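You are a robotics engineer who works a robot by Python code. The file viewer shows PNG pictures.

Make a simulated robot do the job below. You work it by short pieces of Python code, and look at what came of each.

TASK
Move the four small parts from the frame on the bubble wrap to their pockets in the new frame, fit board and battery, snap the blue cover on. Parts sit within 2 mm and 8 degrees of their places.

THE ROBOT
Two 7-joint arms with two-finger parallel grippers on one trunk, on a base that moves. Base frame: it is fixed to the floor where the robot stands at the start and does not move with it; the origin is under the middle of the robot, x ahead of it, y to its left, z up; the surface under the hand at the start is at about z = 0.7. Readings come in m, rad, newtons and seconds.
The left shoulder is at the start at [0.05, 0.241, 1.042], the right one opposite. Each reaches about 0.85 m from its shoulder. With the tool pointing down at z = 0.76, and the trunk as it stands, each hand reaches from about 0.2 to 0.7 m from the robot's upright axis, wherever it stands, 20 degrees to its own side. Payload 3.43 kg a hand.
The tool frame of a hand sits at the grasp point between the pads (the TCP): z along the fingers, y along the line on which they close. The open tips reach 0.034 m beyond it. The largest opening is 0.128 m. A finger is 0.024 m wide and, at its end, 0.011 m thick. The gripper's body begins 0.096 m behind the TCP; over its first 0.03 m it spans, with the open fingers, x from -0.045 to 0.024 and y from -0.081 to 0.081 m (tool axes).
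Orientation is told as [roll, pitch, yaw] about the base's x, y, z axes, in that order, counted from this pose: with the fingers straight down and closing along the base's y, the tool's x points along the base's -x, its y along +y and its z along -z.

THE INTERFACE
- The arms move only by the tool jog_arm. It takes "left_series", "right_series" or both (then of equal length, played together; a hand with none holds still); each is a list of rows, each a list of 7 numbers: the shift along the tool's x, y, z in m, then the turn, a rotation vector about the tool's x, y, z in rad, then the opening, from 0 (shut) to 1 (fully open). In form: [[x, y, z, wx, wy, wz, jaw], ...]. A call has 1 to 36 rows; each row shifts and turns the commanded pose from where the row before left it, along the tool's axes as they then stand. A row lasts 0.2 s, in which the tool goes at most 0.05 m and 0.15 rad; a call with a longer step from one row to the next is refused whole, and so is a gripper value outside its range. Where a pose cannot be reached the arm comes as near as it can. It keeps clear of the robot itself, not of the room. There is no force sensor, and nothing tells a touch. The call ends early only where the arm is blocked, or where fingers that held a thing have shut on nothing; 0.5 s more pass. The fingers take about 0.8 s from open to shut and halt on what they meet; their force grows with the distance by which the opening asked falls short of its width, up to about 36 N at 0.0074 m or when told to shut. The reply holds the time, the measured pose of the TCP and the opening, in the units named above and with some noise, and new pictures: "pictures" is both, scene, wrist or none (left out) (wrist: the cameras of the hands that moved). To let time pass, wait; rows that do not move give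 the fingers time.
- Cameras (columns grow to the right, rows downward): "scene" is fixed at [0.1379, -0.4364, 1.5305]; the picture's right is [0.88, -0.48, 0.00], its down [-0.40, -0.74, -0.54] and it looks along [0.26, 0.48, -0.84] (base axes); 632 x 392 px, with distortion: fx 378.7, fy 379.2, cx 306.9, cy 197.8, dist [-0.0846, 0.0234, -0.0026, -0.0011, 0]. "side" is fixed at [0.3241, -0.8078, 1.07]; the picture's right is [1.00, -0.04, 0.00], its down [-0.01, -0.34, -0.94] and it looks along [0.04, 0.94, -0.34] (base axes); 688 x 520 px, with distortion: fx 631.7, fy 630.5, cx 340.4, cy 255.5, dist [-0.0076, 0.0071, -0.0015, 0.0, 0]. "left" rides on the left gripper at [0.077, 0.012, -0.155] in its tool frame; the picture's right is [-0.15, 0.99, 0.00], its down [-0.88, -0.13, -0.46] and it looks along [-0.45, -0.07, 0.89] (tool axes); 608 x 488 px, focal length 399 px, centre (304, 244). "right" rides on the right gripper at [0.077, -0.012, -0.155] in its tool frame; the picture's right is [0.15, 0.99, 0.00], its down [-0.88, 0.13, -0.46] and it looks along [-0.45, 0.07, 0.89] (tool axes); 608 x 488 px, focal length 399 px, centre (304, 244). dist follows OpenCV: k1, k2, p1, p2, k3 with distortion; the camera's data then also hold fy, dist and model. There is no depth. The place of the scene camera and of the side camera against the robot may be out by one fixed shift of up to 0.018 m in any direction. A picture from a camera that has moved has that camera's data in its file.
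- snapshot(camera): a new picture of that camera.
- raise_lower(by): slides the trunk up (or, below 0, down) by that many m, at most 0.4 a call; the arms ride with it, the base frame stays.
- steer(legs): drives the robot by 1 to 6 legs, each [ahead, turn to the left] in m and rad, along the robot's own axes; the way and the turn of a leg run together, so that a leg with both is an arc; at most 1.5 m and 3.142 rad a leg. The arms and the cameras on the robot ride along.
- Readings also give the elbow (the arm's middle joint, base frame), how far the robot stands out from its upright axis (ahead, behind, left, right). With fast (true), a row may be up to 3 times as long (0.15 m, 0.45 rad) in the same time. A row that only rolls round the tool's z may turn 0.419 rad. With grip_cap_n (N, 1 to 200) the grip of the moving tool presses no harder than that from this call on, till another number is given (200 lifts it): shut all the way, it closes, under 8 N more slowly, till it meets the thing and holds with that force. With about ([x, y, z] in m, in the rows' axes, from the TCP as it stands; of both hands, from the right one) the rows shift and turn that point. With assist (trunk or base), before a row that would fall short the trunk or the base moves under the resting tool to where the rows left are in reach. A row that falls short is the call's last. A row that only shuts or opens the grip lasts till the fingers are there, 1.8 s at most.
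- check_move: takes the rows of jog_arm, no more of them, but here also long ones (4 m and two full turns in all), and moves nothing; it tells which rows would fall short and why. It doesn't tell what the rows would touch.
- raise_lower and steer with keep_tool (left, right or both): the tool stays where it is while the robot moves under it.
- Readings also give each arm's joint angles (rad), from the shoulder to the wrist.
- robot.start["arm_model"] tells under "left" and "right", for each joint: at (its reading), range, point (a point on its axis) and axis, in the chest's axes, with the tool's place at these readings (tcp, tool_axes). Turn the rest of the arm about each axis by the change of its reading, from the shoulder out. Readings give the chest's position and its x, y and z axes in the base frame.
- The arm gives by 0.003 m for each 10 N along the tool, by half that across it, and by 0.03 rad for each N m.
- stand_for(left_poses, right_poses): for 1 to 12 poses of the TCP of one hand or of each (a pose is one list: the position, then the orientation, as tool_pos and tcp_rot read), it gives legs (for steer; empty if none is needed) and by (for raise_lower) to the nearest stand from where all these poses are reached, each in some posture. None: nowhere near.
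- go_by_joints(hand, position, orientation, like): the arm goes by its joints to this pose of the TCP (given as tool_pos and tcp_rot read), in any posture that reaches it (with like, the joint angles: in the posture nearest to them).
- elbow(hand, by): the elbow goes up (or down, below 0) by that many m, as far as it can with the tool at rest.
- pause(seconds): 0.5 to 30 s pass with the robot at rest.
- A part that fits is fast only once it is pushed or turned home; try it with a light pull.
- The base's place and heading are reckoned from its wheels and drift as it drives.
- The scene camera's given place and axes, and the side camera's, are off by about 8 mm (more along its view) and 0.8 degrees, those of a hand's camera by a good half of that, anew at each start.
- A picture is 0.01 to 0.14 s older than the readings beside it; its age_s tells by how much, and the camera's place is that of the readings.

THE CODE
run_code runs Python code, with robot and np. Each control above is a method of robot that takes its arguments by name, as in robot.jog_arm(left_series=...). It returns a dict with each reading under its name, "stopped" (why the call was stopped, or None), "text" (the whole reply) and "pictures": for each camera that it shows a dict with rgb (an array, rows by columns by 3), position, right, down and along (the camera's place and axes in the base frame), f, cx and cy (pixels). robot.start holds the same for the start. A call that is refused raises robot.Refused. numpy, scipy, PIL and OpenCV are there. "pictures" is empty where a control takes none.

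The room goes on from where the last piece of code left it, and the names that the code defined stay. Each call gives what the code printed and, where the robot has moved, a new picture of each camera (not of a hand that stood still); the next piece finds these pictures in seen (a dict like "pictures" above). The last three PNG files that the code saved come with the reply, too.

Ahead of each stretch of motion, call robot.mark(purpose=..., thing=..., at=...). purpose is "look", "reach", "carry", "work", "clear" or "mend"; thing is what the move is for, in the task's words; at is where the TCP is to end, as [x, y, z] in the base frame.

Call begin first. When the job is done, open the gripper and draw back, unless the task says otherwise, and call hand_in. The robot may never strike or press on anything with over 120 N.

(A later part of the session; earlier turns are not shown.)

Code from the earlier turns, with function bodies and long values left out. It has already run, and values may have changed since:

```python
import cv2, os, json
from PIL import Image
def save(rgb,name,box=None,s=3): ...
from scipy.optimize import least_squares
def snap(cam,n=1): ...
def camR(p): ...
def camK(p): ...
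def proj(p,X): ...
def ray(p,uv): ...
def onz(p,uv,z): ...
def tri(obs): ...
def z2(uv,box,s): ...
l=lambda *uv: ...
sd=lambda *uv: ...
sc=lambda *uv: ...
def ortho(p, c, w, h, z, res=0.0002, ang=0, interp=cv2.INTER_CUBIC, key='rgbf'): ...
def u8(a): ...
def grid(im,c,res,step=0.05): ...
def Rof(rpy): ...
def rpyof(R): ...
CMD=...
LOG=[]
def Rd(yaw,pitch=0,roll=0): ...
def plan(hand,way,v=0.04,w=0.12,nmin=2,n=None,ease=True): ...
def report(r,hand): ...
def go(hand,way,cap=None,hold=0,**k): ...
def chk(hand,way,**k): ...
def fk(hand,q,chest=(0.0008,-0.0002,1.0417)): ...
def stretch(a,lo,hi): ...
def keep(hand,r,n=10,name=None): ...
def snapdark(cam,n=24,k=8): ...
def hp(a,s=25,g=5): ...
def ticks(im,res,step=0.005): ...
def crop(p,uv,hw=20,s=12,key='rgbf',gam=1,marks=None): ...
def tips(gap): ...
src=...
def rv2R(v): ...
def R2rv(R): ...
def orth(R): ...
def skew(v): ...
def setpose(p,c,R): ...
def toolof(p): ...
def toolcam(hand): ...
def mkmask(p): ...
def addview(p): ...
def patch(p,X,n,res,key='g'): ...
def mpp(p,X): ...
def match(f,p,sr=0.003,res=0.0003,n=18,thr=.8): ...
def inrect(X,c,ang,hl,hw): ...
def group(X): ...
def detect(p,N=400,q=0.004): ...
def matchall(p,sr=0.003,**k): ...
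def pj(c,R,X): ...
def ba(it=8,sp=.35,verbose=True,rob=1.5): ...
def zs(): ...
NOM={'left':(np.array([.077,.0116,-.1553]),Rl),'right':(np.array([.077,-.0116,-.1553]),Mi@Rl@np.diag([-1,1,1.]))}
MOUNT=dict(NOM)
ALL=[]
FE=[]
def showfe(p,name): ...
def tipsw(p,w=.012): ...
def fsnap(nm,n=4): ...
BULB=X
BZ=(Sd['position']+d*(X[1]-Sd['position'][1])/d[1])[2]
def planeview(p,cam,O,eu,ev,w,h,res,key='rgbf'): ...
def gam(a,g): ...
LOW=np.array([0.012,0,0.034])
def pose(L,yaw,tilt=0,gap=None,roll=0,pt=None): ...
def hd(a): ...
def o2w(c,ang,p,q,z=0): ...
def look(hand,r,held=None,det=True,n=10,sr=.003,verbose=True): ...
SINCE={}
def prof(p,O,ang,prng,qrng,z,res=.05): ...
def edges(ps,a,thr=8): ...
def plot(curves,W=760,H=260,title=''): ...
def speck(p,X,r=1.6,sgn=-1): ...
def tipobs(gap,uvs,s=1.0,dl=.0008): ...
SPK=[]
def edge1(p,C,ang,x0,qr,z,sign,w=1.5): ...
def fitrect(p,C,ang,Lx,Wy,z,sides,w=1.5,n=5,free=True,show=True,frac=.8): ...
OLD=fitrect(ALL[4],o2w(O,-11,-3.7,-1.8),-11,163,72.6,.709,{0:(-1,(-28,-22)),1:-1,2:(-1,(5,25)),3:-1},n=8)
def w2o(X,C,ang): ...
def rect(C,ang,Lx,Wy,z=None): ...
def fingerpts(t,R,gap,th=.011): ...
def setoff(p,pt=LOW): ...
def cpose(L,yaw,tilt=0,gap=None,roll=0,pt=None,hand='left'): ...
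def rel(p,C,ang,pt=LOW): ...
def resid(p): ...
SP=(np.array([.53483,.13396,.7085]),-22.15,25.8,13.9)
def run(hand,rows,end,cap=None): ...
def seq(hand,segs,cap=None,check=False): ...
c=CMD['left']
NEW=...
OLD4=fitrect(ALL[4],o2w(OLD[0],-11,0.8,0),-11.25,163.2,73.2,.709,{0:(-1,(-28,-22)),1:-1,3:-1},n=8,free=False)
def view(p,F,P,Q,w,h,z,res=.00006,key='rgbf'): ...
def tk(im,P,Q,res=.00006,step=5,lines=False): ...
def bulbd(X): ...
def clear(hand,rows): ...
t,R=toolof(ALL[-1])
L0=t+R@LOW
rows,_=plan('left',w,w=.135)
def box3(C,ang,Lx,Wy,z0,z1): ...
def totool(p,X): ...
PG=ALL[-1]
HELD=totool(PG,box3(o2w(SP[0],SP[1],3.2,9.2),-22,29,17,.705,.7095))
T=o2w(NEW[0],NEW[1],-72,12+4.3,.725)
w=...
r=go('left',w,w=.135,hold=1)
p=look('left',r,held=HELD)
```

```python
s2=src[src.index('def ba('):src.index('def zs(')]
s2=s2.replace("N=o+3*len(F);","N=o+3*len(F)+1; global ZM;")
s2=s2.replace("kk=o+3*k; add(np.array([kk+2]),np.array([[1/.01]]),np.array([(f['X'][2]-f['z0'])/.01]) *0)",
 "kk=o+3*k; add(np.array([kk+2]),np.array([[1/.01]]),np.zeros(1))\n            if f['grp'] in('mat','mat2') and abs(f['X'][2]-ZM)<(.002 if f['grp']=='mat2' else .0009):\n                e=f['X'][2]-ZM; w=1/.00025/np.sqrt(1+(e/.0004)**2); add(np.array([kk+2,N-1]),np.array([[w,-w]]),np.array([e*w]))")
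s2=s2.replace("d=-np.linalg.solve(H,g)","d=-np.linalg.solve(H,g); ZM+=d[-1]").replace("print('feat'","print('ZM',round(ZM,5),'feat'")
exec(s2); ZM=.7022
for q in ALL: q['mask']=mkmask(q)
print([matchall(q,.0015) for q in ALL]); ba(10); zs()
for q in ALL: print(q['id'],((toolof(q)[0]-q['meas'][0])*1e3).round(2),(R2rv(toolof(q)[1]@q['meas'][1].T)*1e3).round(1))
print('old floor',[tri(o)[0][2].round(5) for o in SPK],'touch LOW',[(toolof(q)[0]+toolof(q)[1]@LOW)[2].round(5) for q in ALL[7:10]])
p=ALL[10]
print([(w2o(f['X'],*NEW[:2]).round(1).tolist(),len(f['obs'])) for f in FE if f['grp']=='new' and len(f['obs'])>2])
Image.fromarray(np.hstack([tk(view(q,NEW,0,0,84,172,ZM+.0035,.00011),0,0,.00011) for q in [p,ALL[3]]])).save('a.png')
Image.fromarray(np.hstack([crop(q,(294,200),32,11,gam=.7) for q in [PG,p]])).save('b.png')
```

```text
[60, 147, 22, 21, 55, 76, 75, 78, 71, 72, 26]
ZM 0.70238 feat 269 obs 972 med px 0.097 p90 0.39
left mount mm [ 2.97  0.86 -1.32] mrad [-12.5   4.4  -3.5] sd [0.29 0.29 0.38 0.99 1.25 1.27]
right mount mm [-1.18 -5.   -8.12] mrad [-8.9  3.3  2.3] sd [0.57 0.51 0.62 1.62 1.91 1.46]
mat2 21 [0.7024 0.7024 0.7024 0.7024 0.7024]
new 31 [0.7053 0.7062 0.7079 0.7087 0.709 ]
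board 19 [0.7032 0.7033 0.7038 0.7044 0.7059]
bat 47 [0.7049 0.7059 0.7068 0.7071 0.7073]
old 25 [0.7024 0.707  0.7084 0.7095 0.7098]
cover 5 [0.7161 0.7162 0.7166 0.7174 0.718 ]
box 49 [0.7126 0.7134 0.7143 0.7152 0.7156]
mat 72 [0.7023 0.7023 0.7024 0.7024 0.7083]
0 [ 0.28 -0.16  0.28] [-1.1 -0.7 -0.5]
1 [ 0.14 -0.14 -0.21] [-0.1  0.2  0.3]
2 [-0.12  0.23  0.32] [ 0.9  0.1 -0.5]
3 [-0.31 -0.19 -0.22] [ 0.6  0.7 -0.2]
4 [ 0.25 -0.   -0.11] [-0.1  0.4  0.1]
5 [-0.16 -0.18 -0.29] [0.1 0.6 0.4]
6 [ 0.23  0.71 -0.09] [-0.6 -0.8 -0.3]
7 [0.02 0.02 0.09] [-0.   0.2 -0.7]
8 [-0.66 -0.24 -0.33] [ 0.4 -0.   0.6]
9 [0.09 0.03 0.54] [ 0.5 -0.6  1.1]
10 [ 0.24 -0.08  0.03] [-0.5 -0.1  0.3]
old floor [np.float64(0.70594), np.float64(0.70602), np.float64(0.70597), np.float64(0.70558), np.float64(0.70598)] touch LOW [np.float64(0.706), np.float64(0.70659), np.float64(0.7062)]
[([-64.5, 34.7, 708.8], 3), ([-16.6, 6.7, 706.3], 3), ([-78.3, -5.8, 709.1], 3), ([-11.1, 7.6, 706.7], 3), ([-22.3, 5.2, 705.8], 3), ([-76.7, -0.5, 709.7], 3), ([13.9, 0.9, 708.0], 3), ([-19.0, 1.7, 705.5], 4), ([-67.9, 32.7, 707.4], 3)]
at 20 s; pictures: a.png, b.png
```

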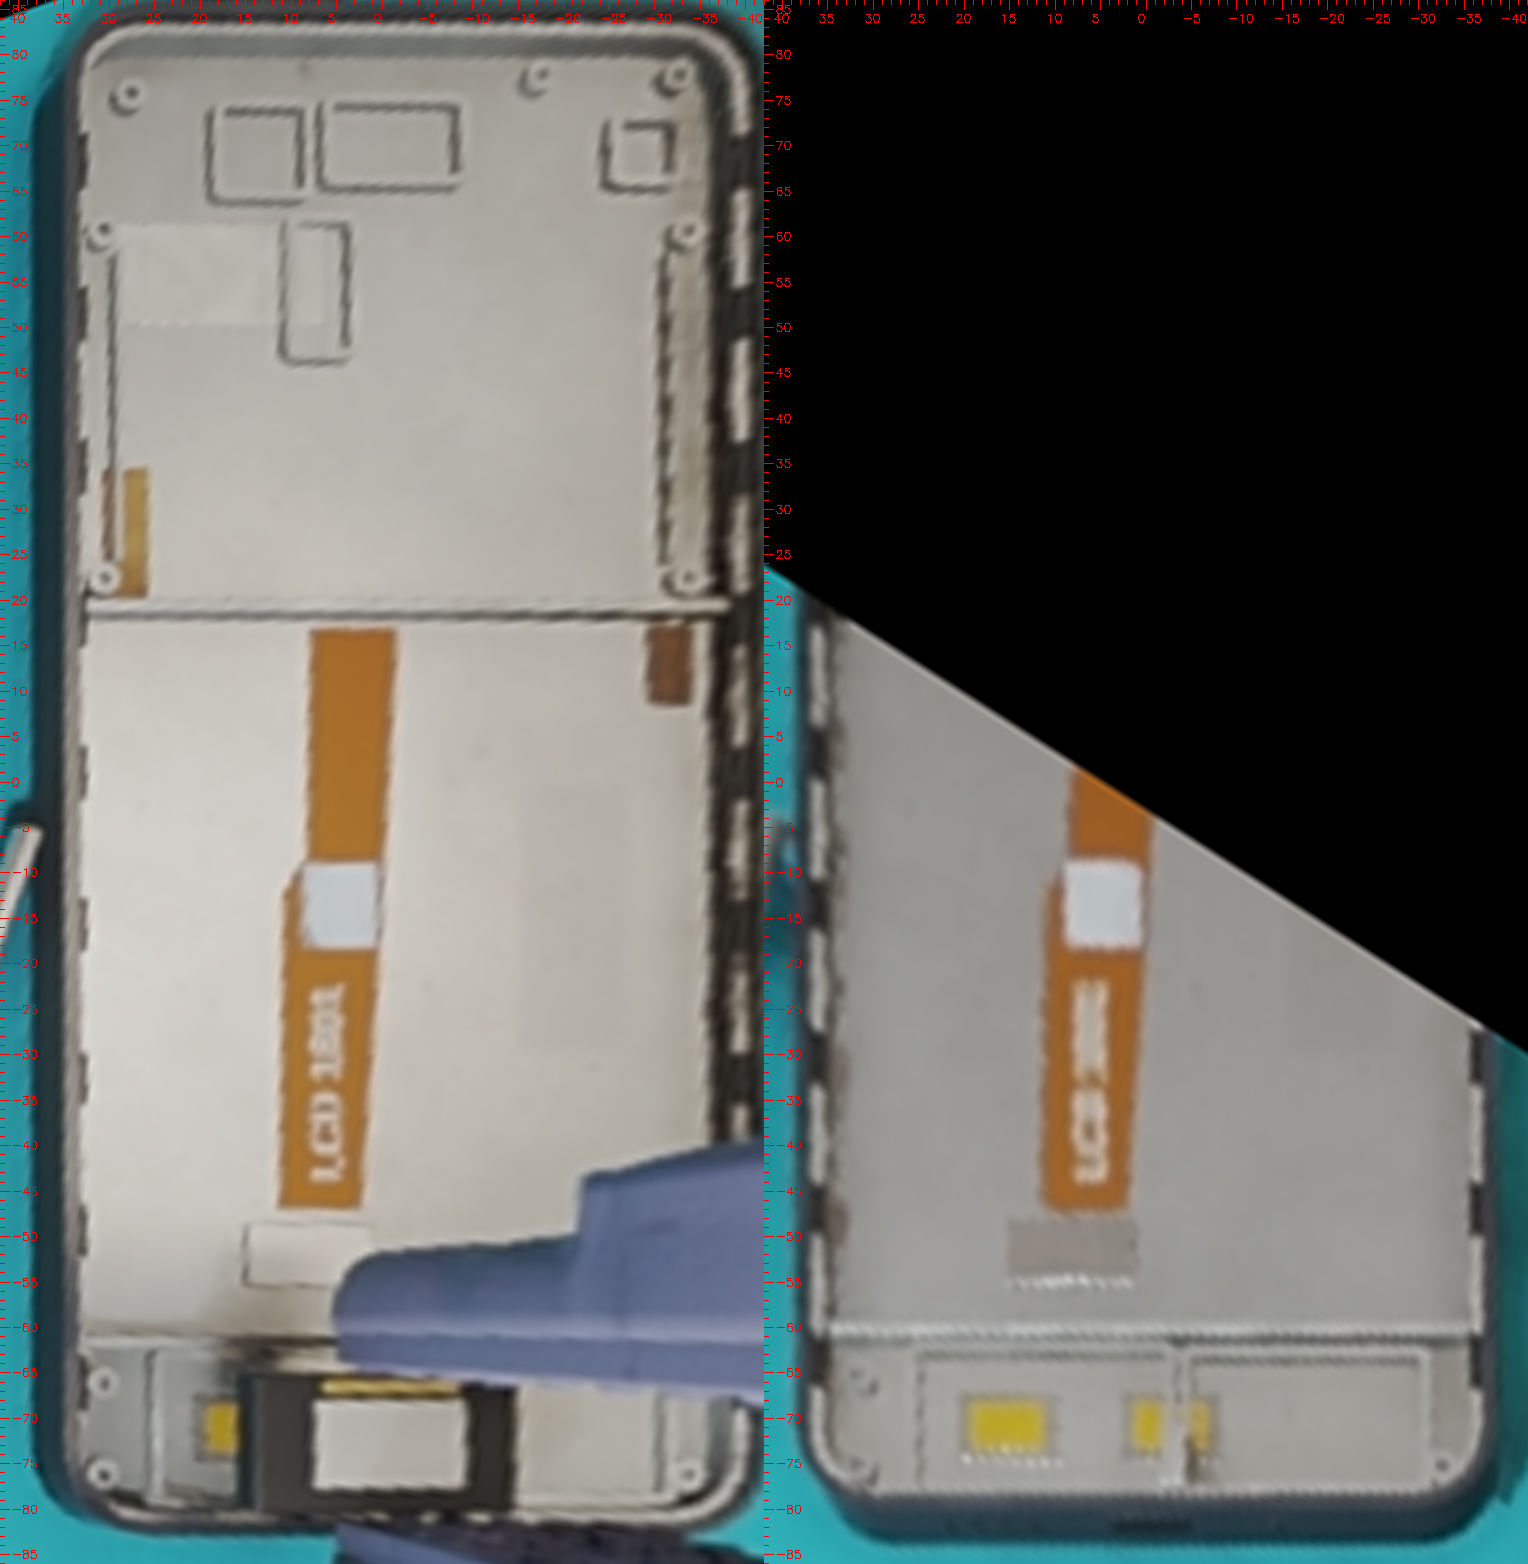

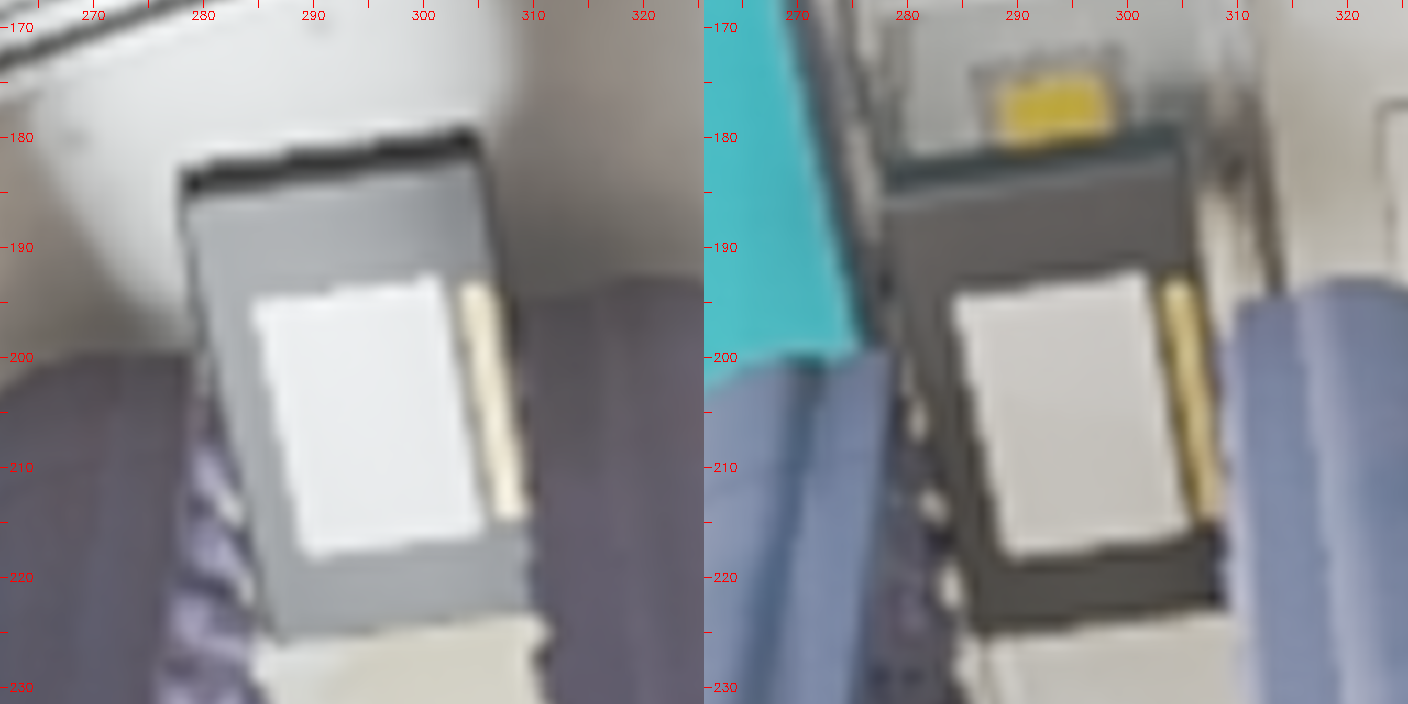

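```python
def trispot(F,P,Q,z,views,sgn=-1,r=1.2):
    X=o2w(F[0],F[1],P,Q,z); X,e=tri([(q,speck(q,X,r,sgn)) for q in views]); print(w2o(X,*F[:2]).round(2),e); return X
for a in [(-22.5,-5.4,.706),(-2.5,26.3,.706),(-35,-14.5,.706),(-66.1,31.5,.7075),(-76.2,31.5,.7075),(-76.2,-32.5,.7075)]: trispot(NEW,*a,[ALL[3],ALL[10]],r=.9)
ims=[]
for nm,da,pr,qr,vs in [('pocket near wall',90,(20,40),(70,74),[3,10]),('mid walls',90,(-9,2),(64,67),[3]),('far wall',90,(-42,-26),(69,73),[3,10]),('P walls',0,(-85,-57),(20.5,23),[3,10])]:
    cs=[prof(ALL[i],NEW[0],NEW[1]+da,pr,qr,0.7065) for i in vs]
    print(nm,[(round(float(c[2]),2),edges(c[0],c[1])) for c in cs]); ims.append(plot(cs,title=nm))
Image.fromarray(np.vstack([np.hstack(ims[i:i+2]) for i in range(0,4,2)])).save('a.png')
for q in [ALL[9],ALL[10]]:
    t,R=toolof(q); L=t+R@LOW; yaw=np.degrees(rpyof(R)[2]); zt=L[2]+.0029
    f=fitrect(q,o2w(L,yaw,4.3,0),yaw,15,8.6,zt,{0:-1,1:-1,2:-1,3:-1},w=1); print(w2o(f[0],L,yaw).round(2),f[1]-yaw)
    print(edges(*prof(q,L,yaw,(-12,20),(-3,3),zt-.0001)[:2],15))
q=ALL[8]; f=fitrect(q,o2w(SP[0],SP[1],4.3,5.5),-22,15,8.6,.7091,{0:-1,1:-1,2:-1,3:-1},w=1); print(edges(*prof(q,f[0],f[1],(-17,17),(-3,3),.709)[:2],15),edges(*prof(q,f[0],f[1]+90,(-9,9),(8,12),.709)[:2],15))
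```

```text
[-22.22  -5.39 705.36] [array([0.1, 0. ]), array([0.1, 0. ])]
[ -2.47  26.15 705.43] [array([0.2, 0. ]), array([0.2, 0.1])]
[-35.17 -16.05 705.64] [array([-0.3, -0. ]), array([-0.3, -0.2])]
[-66.19  31.35 707.56] [array([-0.1, -0. ]), array([-0.1, -0. ])]
[-76.06  31.43 707.56] [array([0., 0.]), array([0.1, 0. ])]
[-75.95 -32.62 707.04] [array([0.1, 0. ]), array([0.1, 0.1])]
pocket near wall [(0.33, [(20.4, 20), (24.2, -24), (25.1, 25), (34.0, -33), (35.2, 59), (36.6, -79), (38.2, 47)]), (-0.56, [(21.2, 33), (24.45, 32), (25.65, -61), (26.5, 27), (33.6, -43), (35.25, -65), (38.9, 84)])]
mid walls [(0.2, [(-5.75, -13), (-4.95, 22), (-3.95, -18), (-3.15, 20)])]
far wall [(0.08, [(-38.6, 12), (-36.95, 87), (-35.8, -19), (-31.35, 28), (-30.25, -10)]), (-0.9, [(-41.7, -35), (-39.7, 81), (-38.25, -52), (-35.3, 43), (-32.05, 10), (-30.6, -42), (-29.45, 38)])]
P walls [(0.63, [(-84.3, -56), (-78.7, 60), (-64.1, -29), (-63.0, 28), (-62.1, -12), (-61.15, 35), (-60.05, -21)]), (-0.06, [(-82.9, -71), (-81.25, 30), (-79.7, 54), (-78.85, -25), (-78.3, 17), (-77.3, 40), (-74.85, -11), (-72.05, -9), (-68.35, -13), (-67.3, 14), (-63.5, 16), (-61.25, -34), (-59.2, 20)])]
rect [0.54062 0.14132 0.7091 ] ang -22.39 L 14.61 W 8.45 res 0.08 20
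[ 3.810e+00 -2.400e-01  7.091e+02] -0.45388614566417473
[(-11.15, -165), (-9.2, 107), (-3.4, 95), (11.2, -86), (16.4, 60)]
rect [ 0.44337 -0.00597  0.72592] ang 170.45 L 14.75 W 8.56 res 0.06 20
[ 3.7100e+00 -2.8000e-01  7.2592e+02] -0.21649531194537985
[(-11.35, -82), (-9.6, 32), (-3.55, 126), (11.15, -116), (16.2, 102)]
rect [0.54026 0.13761 0.7091 ] ang -21.71 L 14.68 W 8.48 res 0.07 20
[(-15.05, -165), (-13.05, 107), (-7.3, 83), (7.4, -78), (12.55, 74)] [(-8.8, 19), (-8.0, 16), (-6.9, -112), (-6.2, 45), (7.15, 136)]
at 20 s; pictures: a.png
```

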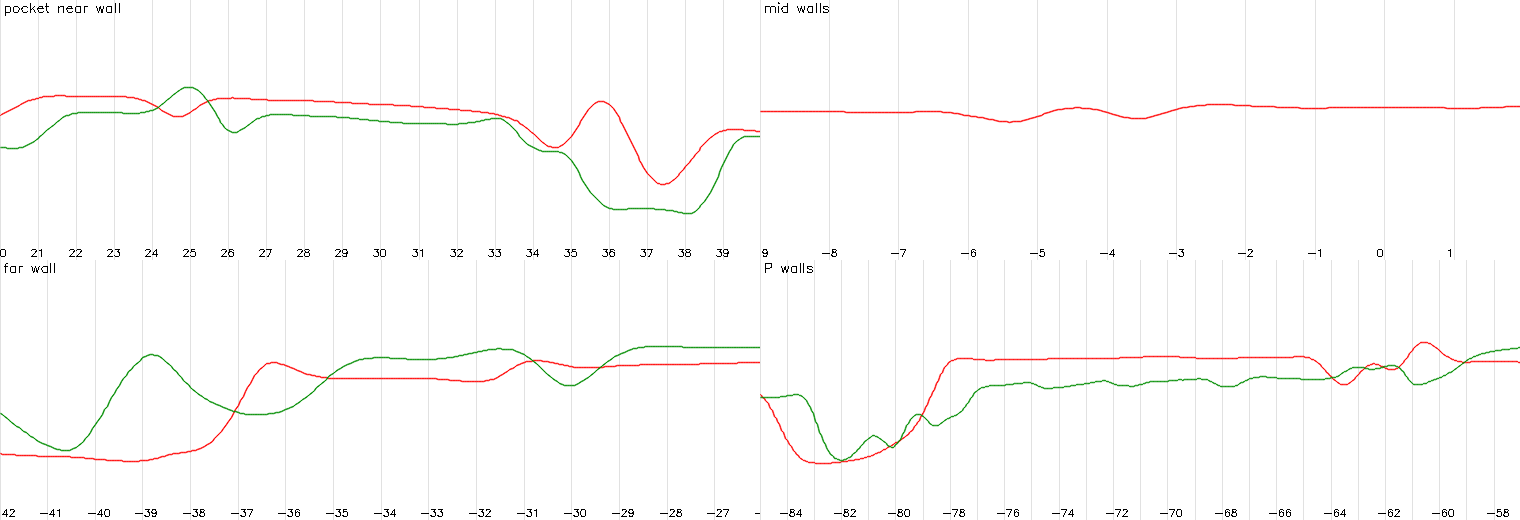

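```python
NEW=(o2w(NEW[0],NEW[1],.95,-.65,.7087),-99.43,163,73.1); ZF=.7054
def addfeat(F,P,Q,z,q,grp,r=.9,sgn=-1):
    X=o2w(F[0],F[1],P,Q,z); uv=speck(q,X,r,sgn); FE.append({'X':onz(q,uv,z),'z0':z,'ref':q['id'],'obs':{q['id']:uv},'grp':grp})
    for p in ALL:
        if p is not q and p['id']>=SINCE.get(grp,0):
            uv=match(FE[-1],p,.0015)
            if uv is not None: FE[-1]['obs'][p['id']]=uv
setoff(ALL[10]); rel(ALL[10],*NEW[:2])
r=go('left',[cpose(o2w(NEW[0],NEW[1],-71.9,15.55,.7108),NEW[1]-90,14.9)],n=4); p=look('left',r,held=HELD,verbose=False); rel(p,*NEW[:2]); setoff(p); resid(p)
def over(im,P,Q,res,polys,col=(255,0,0)):
    nv,nu=im.shape[:2]
    for poly in polys:
        a=np.array(poly)[:,:2]; uv=np.c_[nu/2-.5-(a[:,1]-Q)/1e3/res,nv/2-.5-(a[:,0]-P)/1e3/res]
        cv2.polylines(im,[(uv*16).round().astype(np.int32)],True,col,1,cv2.LINE_AA,4)
    return im
def rq(P,Q,lp,lq): return np.array([[P+a*lp/2,Q+b*lq/2] for a,b in[(1,1),(1,-1),(-1,-1),(-1,1)]])
BOSS=[(-77,32),(-67,32),(-77,-32)]
def bosses(p,L=BOSS,F=None):
    F=F or NEW
    print('boss err',[(w2o(onz(p,speck(p,o2w(F[0],F[1],P,Q,.7075),1.0),.7075),*F[:2])[:2]-[P,Q]).round(2).tolist() for P,Q in L])
bosses(ALL[10]);bosses(p)
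Image.fromarray(over(tk(view(p,NEW,-70,0,84,36,.7063),-70,0),-70,0,.00006,[rq(-72,12,15.3,27.3)])).save('a.png')
```

```text
offset mm [ 0.07 -1.47 -0.99] deg [-0.17  0.06  0.08]
LOW rel [-72.08  17.84 723.02] dyaw -89.90 roll 0.12 tilt 14.87
left t 20.5 stopped None pos [ 0.4418 -0.0045  0.7476] err mm [ 0.   0.3 -0.1] rot [ 6.000e-02 -1.484e+01  1.708e+02] gap 0.0139 q [1.459, 0.089, -1.623, 1.22, 1.702, -1.618, -2.168] elbow [0.3609, 0.2472, 1.0085] chest [0.0002, -0.0001, 1.0425]
view 9 cam in tool [  76.9    10.72 -155.88]
id 11 matches 57 55 tool [ 0.4422 -0.0048  0.7477] -cmd [ 0.46  0.06 -0.01] -meas [ 0.35 -0.66 -0.17] rpy [ 1.100e-01 -1.485e+01  1.708e+02] LOW [ 0.4451 -0.0053  0.7118]
LOW rel [-73.31  15.69 711.78] dyaw -89.77 roll 0.11 tilt 14.85
offset mm [ 0.45 -0.11 -0.01] deg [-0.29  0.03  0.34]
  new 9 [ 0.01 -0.03] [0.25 0.23];  board 3 [-0.01  0.01] [0.01 0.02];  bat 3 [-0.02 -0.01] [0.06 0.05];  mat 17 [-0.01  0.  ] [0.07 0.03];
boss err [[-0.35, -0.36], [-0.44, -0.38], [-0.1, -0.02]]
boss err [[-0.26, -0.25], [-0.33, -0.46], [-0.12, 0.08]]
at 21 s; pictures: scene, left, side, a.png
```

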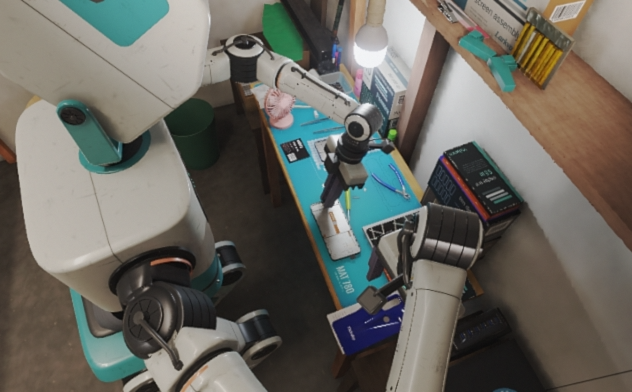

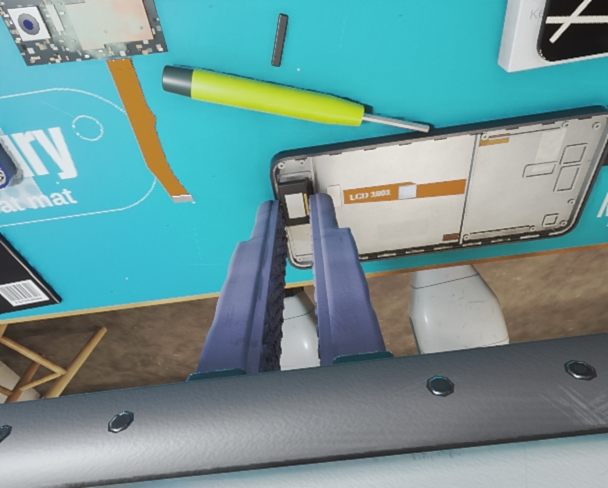

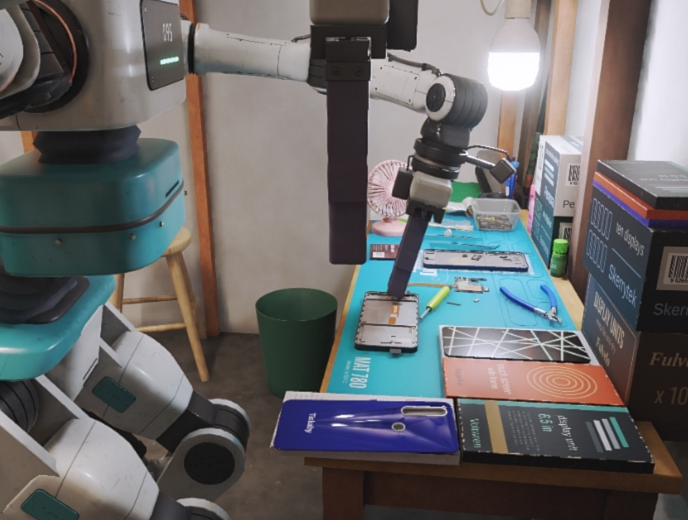

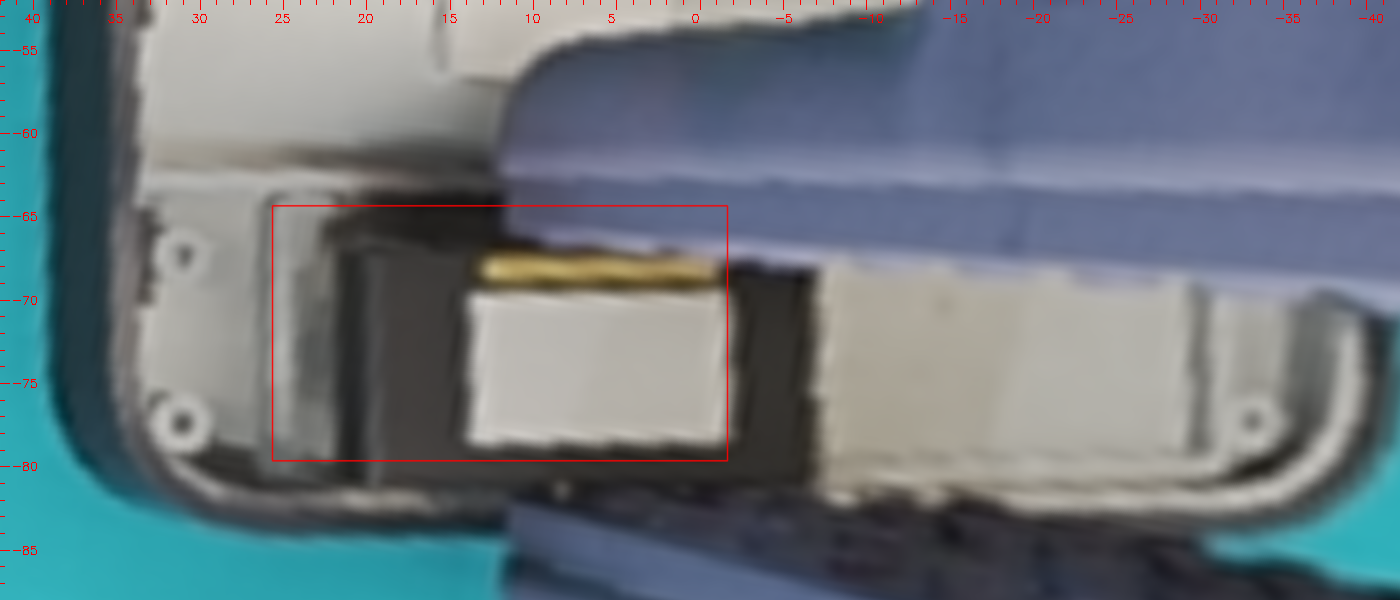

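```python
ims=[]
for nm,da,pr,qr,vs in [('P right pocket',0,(-85,-72),(-28,-20),[10,11]),('P right pocket top',0,(-70,-57),(-28,-10),[3,1]),('P left pocket',0,(-85,-57),(21.5,24),[10,3]),('P along near wall face',0,(-85,-57),(26.1,26.6),[10,11]),('Q near',90,(20,34),(69,75),[10,11,3]),('Q far',90,(-40,-26),(70,75),[10,11,3])]:
    cs=[prof(ALL[i],NEW[0],NEW[1]+da,pr,qr,0.7063) for i in vs]
    print(nm,[(round(float(c[2]),2),edges(c[0],c[1])) for c in cs]); ims.append(plot(cs,title=nm))
Image.fromarray(np.vstack([np.hstack(ims[i:i+2]) for i in range(0,6,2)])).save('a.png')
Image.fromarray(np.vstack([over(tk(stretch(view(q,NEW,-70,0,84,30,.7063),40,220),-70,0),-70,0,.00006,[rq(-72,12,15.2,27.2),rq(-72,-17,14.2,25.2)]) for q in [ALL[10],ALL[3]]])).save('b.png')
```

```text
P right pocket [(-0.1, [(-82.55, 105), (-81.55, -36), (-80.7, 43), (-79.6, -13), (-78.9, 9)]), (-0.1, [(-84.1, 14), (-82.65, 105), (-81.55, -40), (-80.75, 39), (-79.6, -14), (-78.9, 11)])]
P right pocket top [(0.66, [(-65.55, -32), (-64.5, 41), (-63.3, -58), (-62.1, 67), (-60.8, -16)]), (-0.18, [(-62.6, -17), (-61.35, 11)])]
P left pocket [(-0.06, [(-84.2, -71), (-82.55, 36), (-81.75, -20), (-81.0, 70), (-80.05, -40), (-78.4, 40), (-64.7, 9), (-63.4, 17), (-62.4, -48), (-60.5, 21)]), (0.63, [(-84.8, -37), (-79.7, 65), (-65.0, -33), (-63.95, 29), (-63.0, -9), (-62.05, 36), (-60.95, -23)])]
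P along near wall face [(-0.06, [(-84.15, -78), (-82.55, 90), (-81.5, -110), (-80.45, 69), (-68.35, -8), (-63.6, 55), (-62.45, -42), (-60.9, 29)]), (-0.05, [(-84.05, -64), (-82.5, 36), (-81.5, -80), (-80.5, 33), (-78.9, 23), (-78.0, 13), (-63.9, 45), (-62.35, -67), (-60.8, 28)])]
Q near [(-0.57, [(21.4, 34), (24.55, 29), (25.75, -63), (26.65, 27), (32.65, -15), (33.45, -22)]), (-0.6, [(20.2, -26), (21.85, 48), (24.45, 64), (25.75, -56), (26.65, 32), (33.4, -48)]), (0.31, [(20.95, 20), (24.7, -24), (25.6, 25), (33.75, -9)])]
Q far [(-0.9, [(-39.7, 80), (-38.25, -48), (-35.3, 45), (-32.0, 11), (-30.6, -40), (-29.45, 41)]), (-0.95, [(-39.7, 62), (-38.25, -33), (-35.2, 42), (-32.05, 14), (-30.6, -50), (-29.35, 51)]), (0.09, [(-38.1, 11), (-36.45, 77), (-35.35, -16), (-30.85, 26), (-29.8, -9)])]
at 21 s; pictures: a.png, b.png
```

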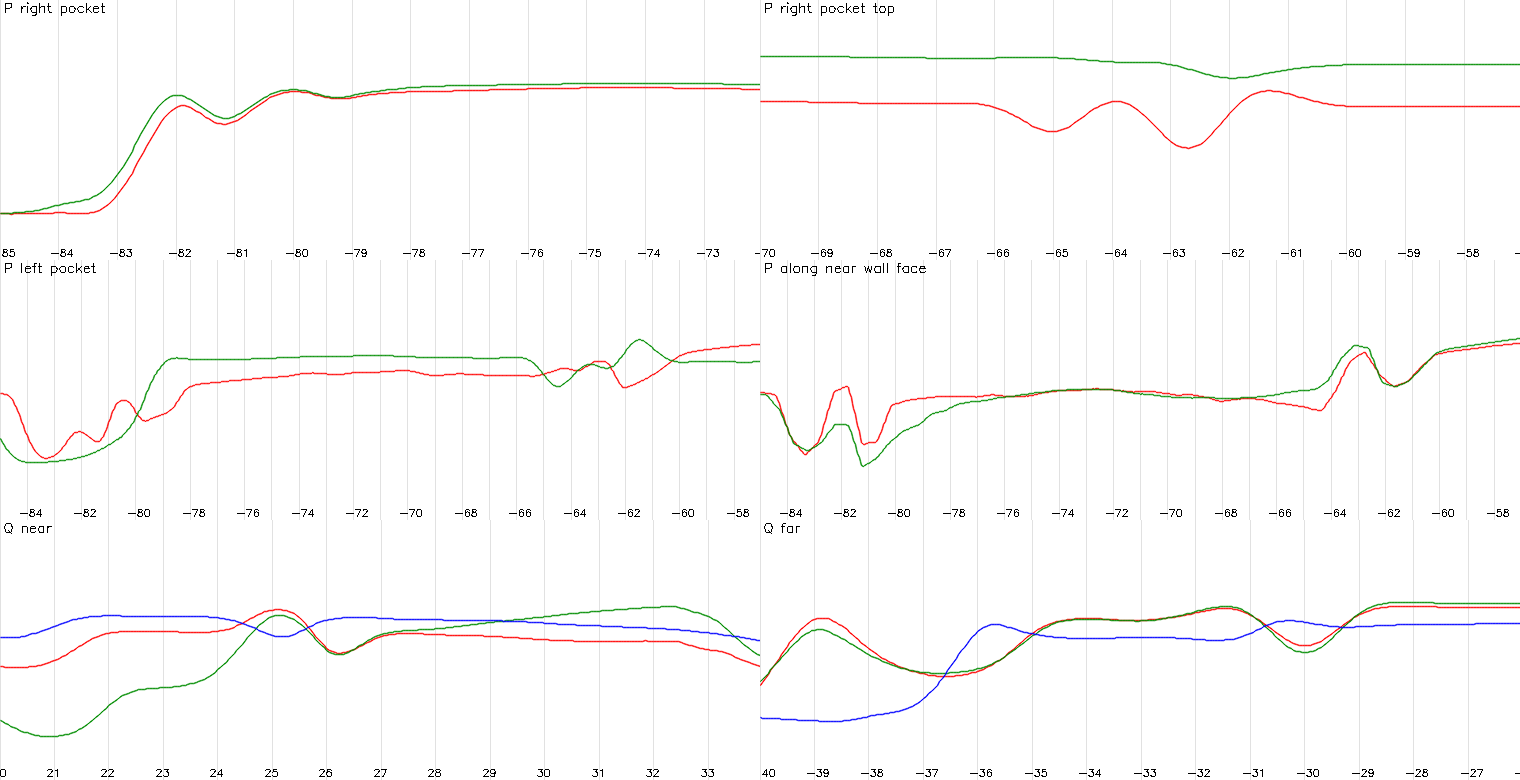

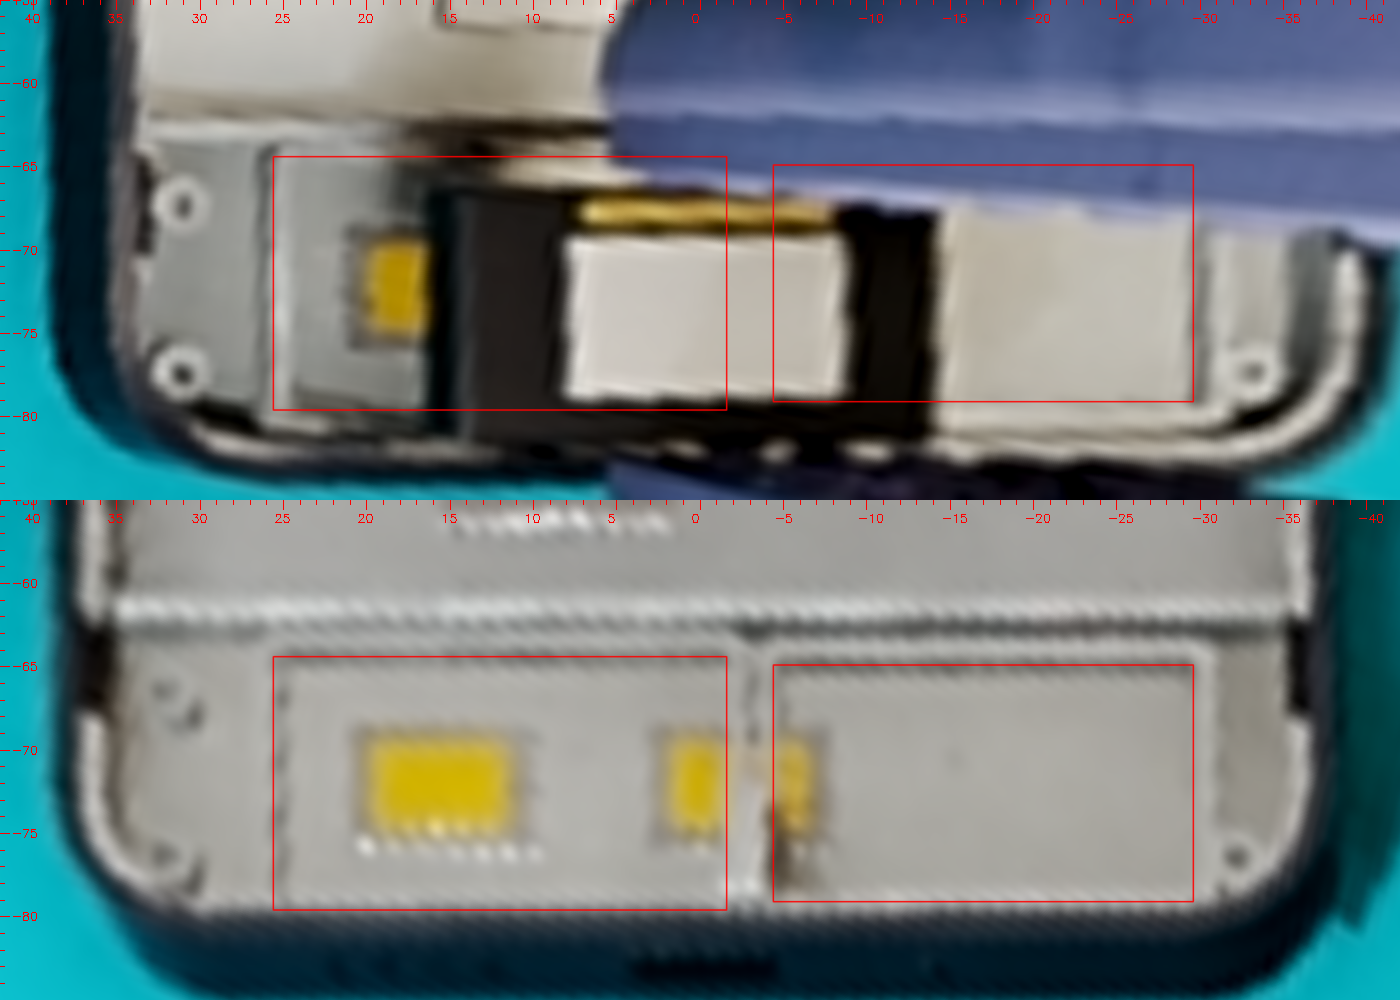

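```python
NEW=(o2w(NEW[0],NEW[1],-.05,-.4,.7087),-99.43,163,73.1)
def nudge(hand,L,yaw,tilt,n=1,held=None,F=None,pt=LOW,roll=0,rot=False):
    t,R=toolof([q for q in ALL if q['hand']==hand][-1]); c=CMD[hand]; d=np.array(L)-(t+R@pt)
    w=cpose(L,yaw,tilt,pt=pt,hand=hand,roll=roll) if rot else (c[0]+d,None,None)
    r=go(hand,[w],n=n); p=look(hand,r,held=held,det=False,verbose=False); rel(p,*(F or NEW)[:2],pt=pt); setoff(p,pt); return p
p=nudge('left',o2w(NEW[0],NEW[1],-71.87,15.55,.7096),NEW[1]-90,14.9,n=2,held=HELD); bosses(p)
Image.fromarray(over(tk(view(p,NEW,-70,0,84,36,.7063),-70,0),-70,0,.00006,[rq(-72,12,15.5,27.4)])).save('a.png')
```

```text
left t 21.4 stopped None pos [ 0.4422 -0.0054  0.7462] err mm [1.2 0.7 0.7] rot [-1.7000e-01 -1.4670e+01  1.7034e+02] gap 0.0139 q [1.456, 0.082, -1.625, 1.215, 1.696, -1.62, -2.175] elbow [0.3572, 0.2428, 1.0028] chest [-0.0001, -0.0, 1.0425]
view 10 cam in tool [  77.99   11.21 -153.79]
id 12 matches 72 72 tool [ 0.4421 -0.0055  0.7462] -cmd [1.07 0.62 0.64] -meas [-0.44 -0.2   0.85] rpy [-1.1000e-01 -1.4710e+01  1.7042e+02] LOW [ 0.445  -0.0059  0.7103]
LOW rel [-72.64  16.14 710.25] dyaw -90.15 roll -0.11 tilt 14.71
offset mm [1.16 0.56 0.65] deg [-0.1  -0.14 -0.1 ]
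boss err [[-0.16, 0.38], [-0.25, 0.26], [-0.07, 1.0]]
at 21 s; pictures: scene, side, a.png
```

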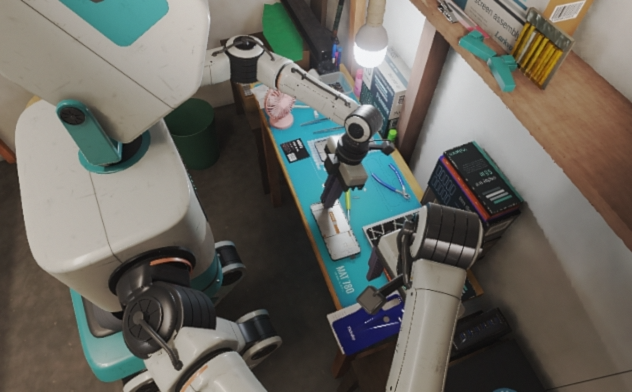

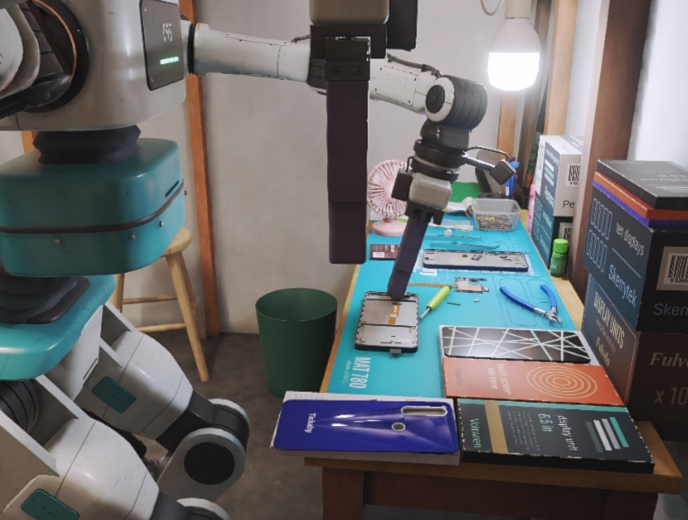

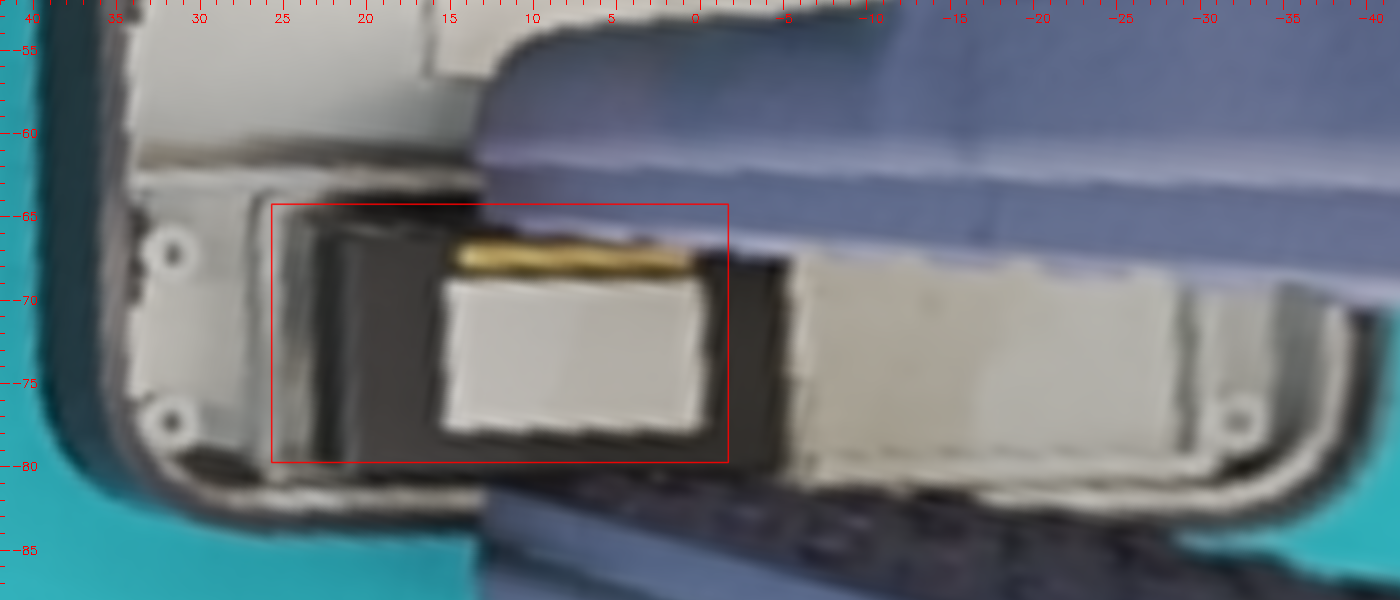

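```python
def dark(p,F,da,x0,qr,z,w=1.0,sgn=1):
    ps,a,tn=prof(p,F[0],F[1]+da,(x0-4,x0+4),qr,z); d=sgn*(cv2.GaussianBlur(a[None],(0,0),4)[0]-cv2.GaussianBlur(a[None],(0,0),14)[0]); d[np.abs(ps-x0)>w]=1e9; return round(float(ps[d.argmin()]),2)
print(ZM,MOUNT['left'][0]-NOM['left'][0])
for i in [10,11,12]:
    q=ALL[i]; print(i,dark(q,NEW,90,26.6,(69,75),.7063),dark(q,NEW,90,-29.6,(70,75),.7063),dark(q,NEW,0,-79.2,(-28,-20),.7063,.7)); rel(q,*NEW[:2]); bosses(q)
q=ALL[3]; print(dark(q,NEW,90,25.55,(69,75),.7063),dark(q,NEW,0,-64.45,(2,22),.7063,.7)); bosses(q)
for a in [(-23.2,-4.4,.7054),(-3.5,27.2,.7054),(-67,32.2,.7075),(-77,32.2,.7075),(-77,-31.7,.7075)]: trispot(NEW,*a,[ALL[3],ALL[10],ALL[12]],r=.9)
```

```text
0.7024544770902686 [ 0.00303138  0.0009184  -0.00148595]
10 26.8 -29.3 -79.1
LOW rel [-72.45  18.04 722.92] dyaw -89.90 roll 0.09 tilt 14.85
boss err [[-0.25, 0.26], [-0.33, 0.15], [-0.11, 0.69]]
11 26.85 -29.3 -79.1
LOW rel [-73.34  16.26 711.61] dyaw -89.78 roll 0.08 tilt 14.82
boss err [[-0.16, 0.38], [-0.23, 0.16], [-0.03, 0.81]]
12 26.8 -29.2 -78.95
LOW rel [-72.64  16.14 710.25] dyaw -90.15 roll -0.11 tilt 14.71
boss err [[-0.16, 0.38], [-0.25, 0.26], [-0.07, 1.0]]
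25.6 -64.65
boss err [[-0.16, 0.38], [-0.35, 0.25], [-0.25, 0.26]]
[-23.39  -4.42 705.36] [array([0., 0.]), array([ 0. , -0.1]), array([0. , 0.1])]
[ -3.66  27.1  705.41] [array([ 0.1, -0. ]), array([ 0. , -0.1]), array([0.1, 0.1])]
[-67.37  32.21 707.5 ] [array([-0.1, -0. ]), array([ 0. , -0.1]), array([-0.1,  0.1])]
[-77.21  32.36 707.59] [array([0., 0.]), array([ 0.2, -0.1]), array([-0.1,  0.2])]
[-77.1  -31.66 707.01] [array([0.2, 0. ]), array([-0. , -0.1]), array([0.2, 0.2])]
at 21 s; pictures: none, as the robot has not moved
```

```python
NEW=(o2w(NEW[0],NEW[1],0,.22,.7087),-99.43,163,73.1)
_ba=ba
def ba(*a,**k):
    global NEW,ZF
    A=[f for f in FE if len(f['obs'])>3 and np.linalg.norm(f['X'][:2]-NEW[0][:2])<.2]; X0=np.array([f['X'] for f in A])
    _ba(*a,**k)
    D=np.array([f['X'] for f in A])-X0; rr=X0-NEW[0]
    x=least_squares(lambda x:np.r_[x[0]-x[2]*rr[:,1]-D[:,0],x[1]+x[2]*rr[:,0]-D[:,1]]*1e3,np.zeros(3),loss='cauchy',f_scale=.05,x_scale=1e-3).x
    dz=np.median(D[:,2]); NEW=(NEW[0]+[x[0],x[1],dz],NEW[1]+np.degrees(x[2]))+tuple(NEW[2:]); ZF+=dz
def pnp(p):
    F=[f for f in FE if p['id'] in f['obs'] and len(f['obs'])>2]; X=np.array([f['X'] for f in F]); U=np.array([f['obs'][p['id']] for f in F]); c0,R0_=p['position'].copy(),camR(p).copy()
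    def fn(x):
        setpose(p,c0+x[:3]/1e3,rv2R(x[3:]/1e3)@R0_); t,R=toolof(p)
        return np.r_[((proj(p,X)-U)/.3).ravel(),(t-p['meas'][0])/.0006,R2rv(R@p['meas'][1].T)/.002]
    fn(least_squares(fn,np.zeros(6),loss='soft_l1').x)
    c0,R0_=p['position'].copy(),camR(p).copy(); fn(least_squares(fn,np.zeros(6),loss='cauchy',f_scale=1.5).x)
def quick(hand,r,held=None,n=10):
    p=keep(hand,r,n); p['held']=held; addview(p); a=matchall(p,.003); pnp(p); b=matchall(p,.0015); pnp(p)
    t,R=toolof(p); print('id',p['id'],'matches',a,b,'-meas',((t-p['meas'][0])*1e3).round(2),'LOW',(t+R@LOW).round(4)); return p
def nudge(hand,L,yaw,tilt,n=1,held=None,F=None,pt=LOW,roll=0,rot=False):
    t,R=toolof([q for q in ALL if q['hand']==hand][-1]); c=CMD[hand]; d=np.array(L)-(t+R@pt)
    w=cpose(L,yaw,tilt,pt=pt,hand=hand,roll=roll) if rot else (c[0]+d,None,None)
    r=go(hand,[w],n=n); p=quick(hand,r,held=held); rel(p,*(F or NEW)[:2],pt=pt); setoff(p,pt); return p
p=nudge('left',o2w(NEW[0],NEW[1],-71.87,15.55,.7095),NEW[1]-90,14.9,n=1,held=HELD); bosses(p)
print(dark(p,NEW,90,26.6,(69,75),.7063),dark(p,NEW,90,-29.6,(70,75),.7063),dark(p,NEW,0,-79.2,(-28,-20),.7063,.7))
Image.fromarray(over(tk(view(p,NEW,-70,0,84,36,.7063),-70,0),-70,0,.00006,[rq(-72,12,15.5,27.4)])).save('a.png')
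```

```text
left t 21.6 stopped None pos [ 0.4422 -0.0055  0.7461] err mm [1.7 1.3 1.3] rot [ -0.23 -14.67 170.34] gap 0.0139 q [1.457, 0.08, -1.627, 1.215, 1.696, -1.62, -2.175] elbow [0.3596, 0.2454, 1.0086] chest [-0.0001, -0.0, 1.0425]
view 11 cam in tool [  78.     11.16 -153.81]
id 13 matches 75 71 -meas [-0.48 -0.17  0.87] LOW [ 0.445  -0.0059  0.7102]
LOW rel [-72.62  15.92 710.17] dyaw -90.23 roll -0.19 tilt 14.71
offset mm [1.64 1.24 1.32] deg [-0.02 -0.16 -0.2 ]
boss err [[-0.13, 0.18], [-0.3, -0.05], [-0.11, 0.69]]
26.6 -29.4 -79.05
at 22 s; pictures: scene, side, a.png
```

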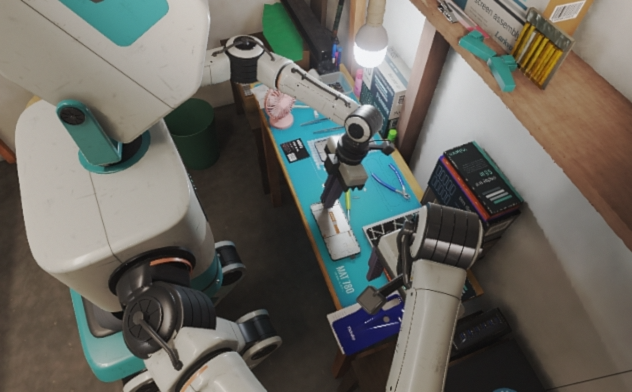

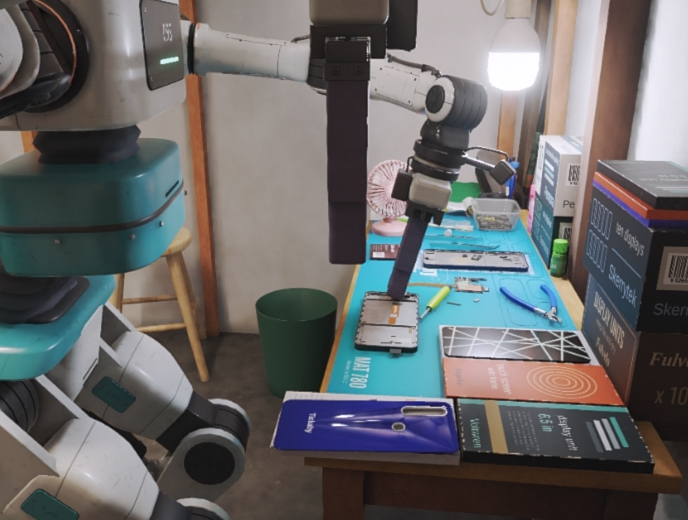

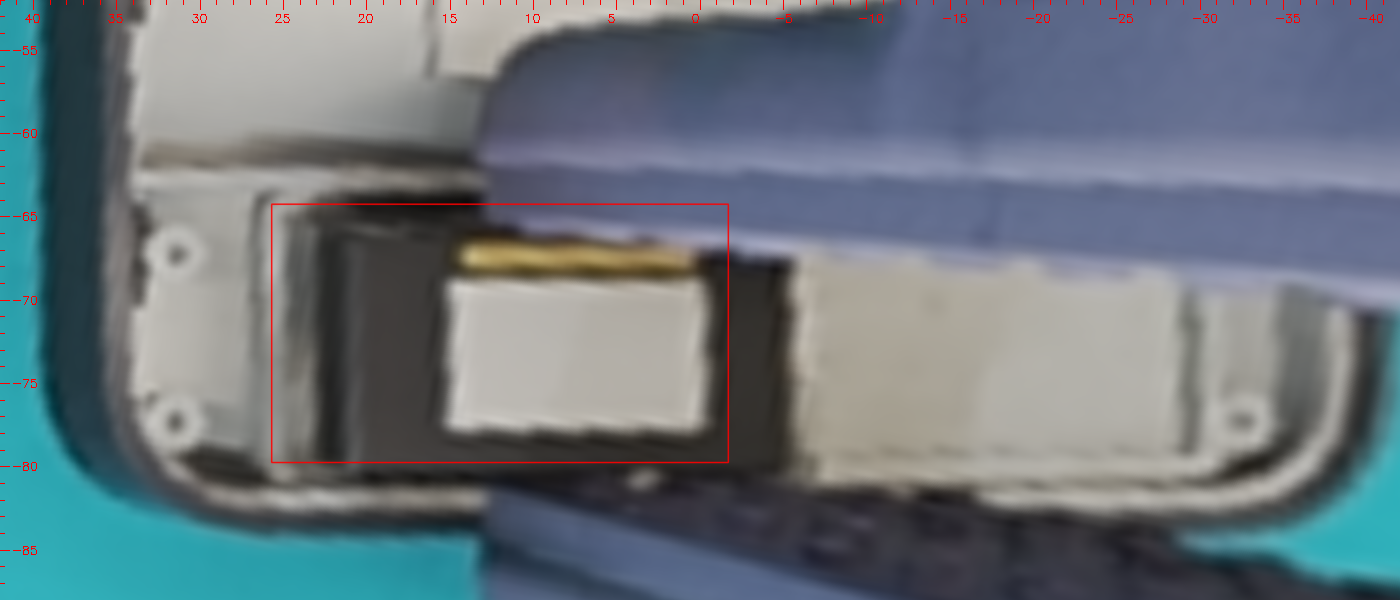

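```python
r=robot.pause(seconds=0.5); report(r,'left')
p=quick('left',r,held=HELD); rel(p,*NEW[:2]); setoff(p); bosses(p)
print(dark(p,NEW,90,26.6,(69,75),.7063),dark(p,NEW,90,-29.6,(70,75),.7063),dark(p,NEW,0,-79.2,(-28,-20),.7063,.7))
def nudge(hand,L,yaw,tilt,n=1,held=None,F=None,pt=LOW,roll=0,rot=False):
    t,R=toolof([q for q in ALL if q['hand']==hand][-1]); c=CMD[hand]; d=np.array(L)-(t+R@pt)
    w=cpose(L,yaw,tilt,pt=pt,hand=hand,roll=roll) if rot else (c[0]+d,None,None)
    r=go(hand,[w],n=n,hold=2); p=quick(hand,r,held=held); rel(p,*(F or NEW)[:2],pt=pt); setoff(p,pt); return p
Image.fromarray(over(tk(view(p,NEW,-70,0,84,36,.7063),-70,0),-70,0,.00006,[rq(-72,12,15.5,27.4)])).save('a.png')
```

```text
left t 22.1 stopped None pos [ 0.4422 -0.0057  0.7461] err mm [1.7 1.1 1.3] rot [ -0.23 -14.67 170.34] gap 0.0139 q [1.457, 0.08, -1.627, 1.215, 1.696, -1.62, -2.173] elbow [0.3596, 0.2454, 1.0086] chest [-0.0, -0.0, 1.0425]
view 12 cam in tool [  76.68   12.38 -154.09]
id 14 matches 71 74 -meas [0.17 0.32 0.49] LOW [ 0.445  -0.0061  0.7101]
LOW rel [-72.45  15.91 710.1 ] dyaw -90.20 roll -0.28 tilt 14.67
offset mm [1.61 1.07 1.25] deg [ 0.05 -0.21 -0.19]
boss err [[-0.12, 0.08], [-0.2, -0.03], [-0.11, 0.69]]
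26.6 -29.4 -78.95
at 22 s; pictures: scene, side, a.png
```

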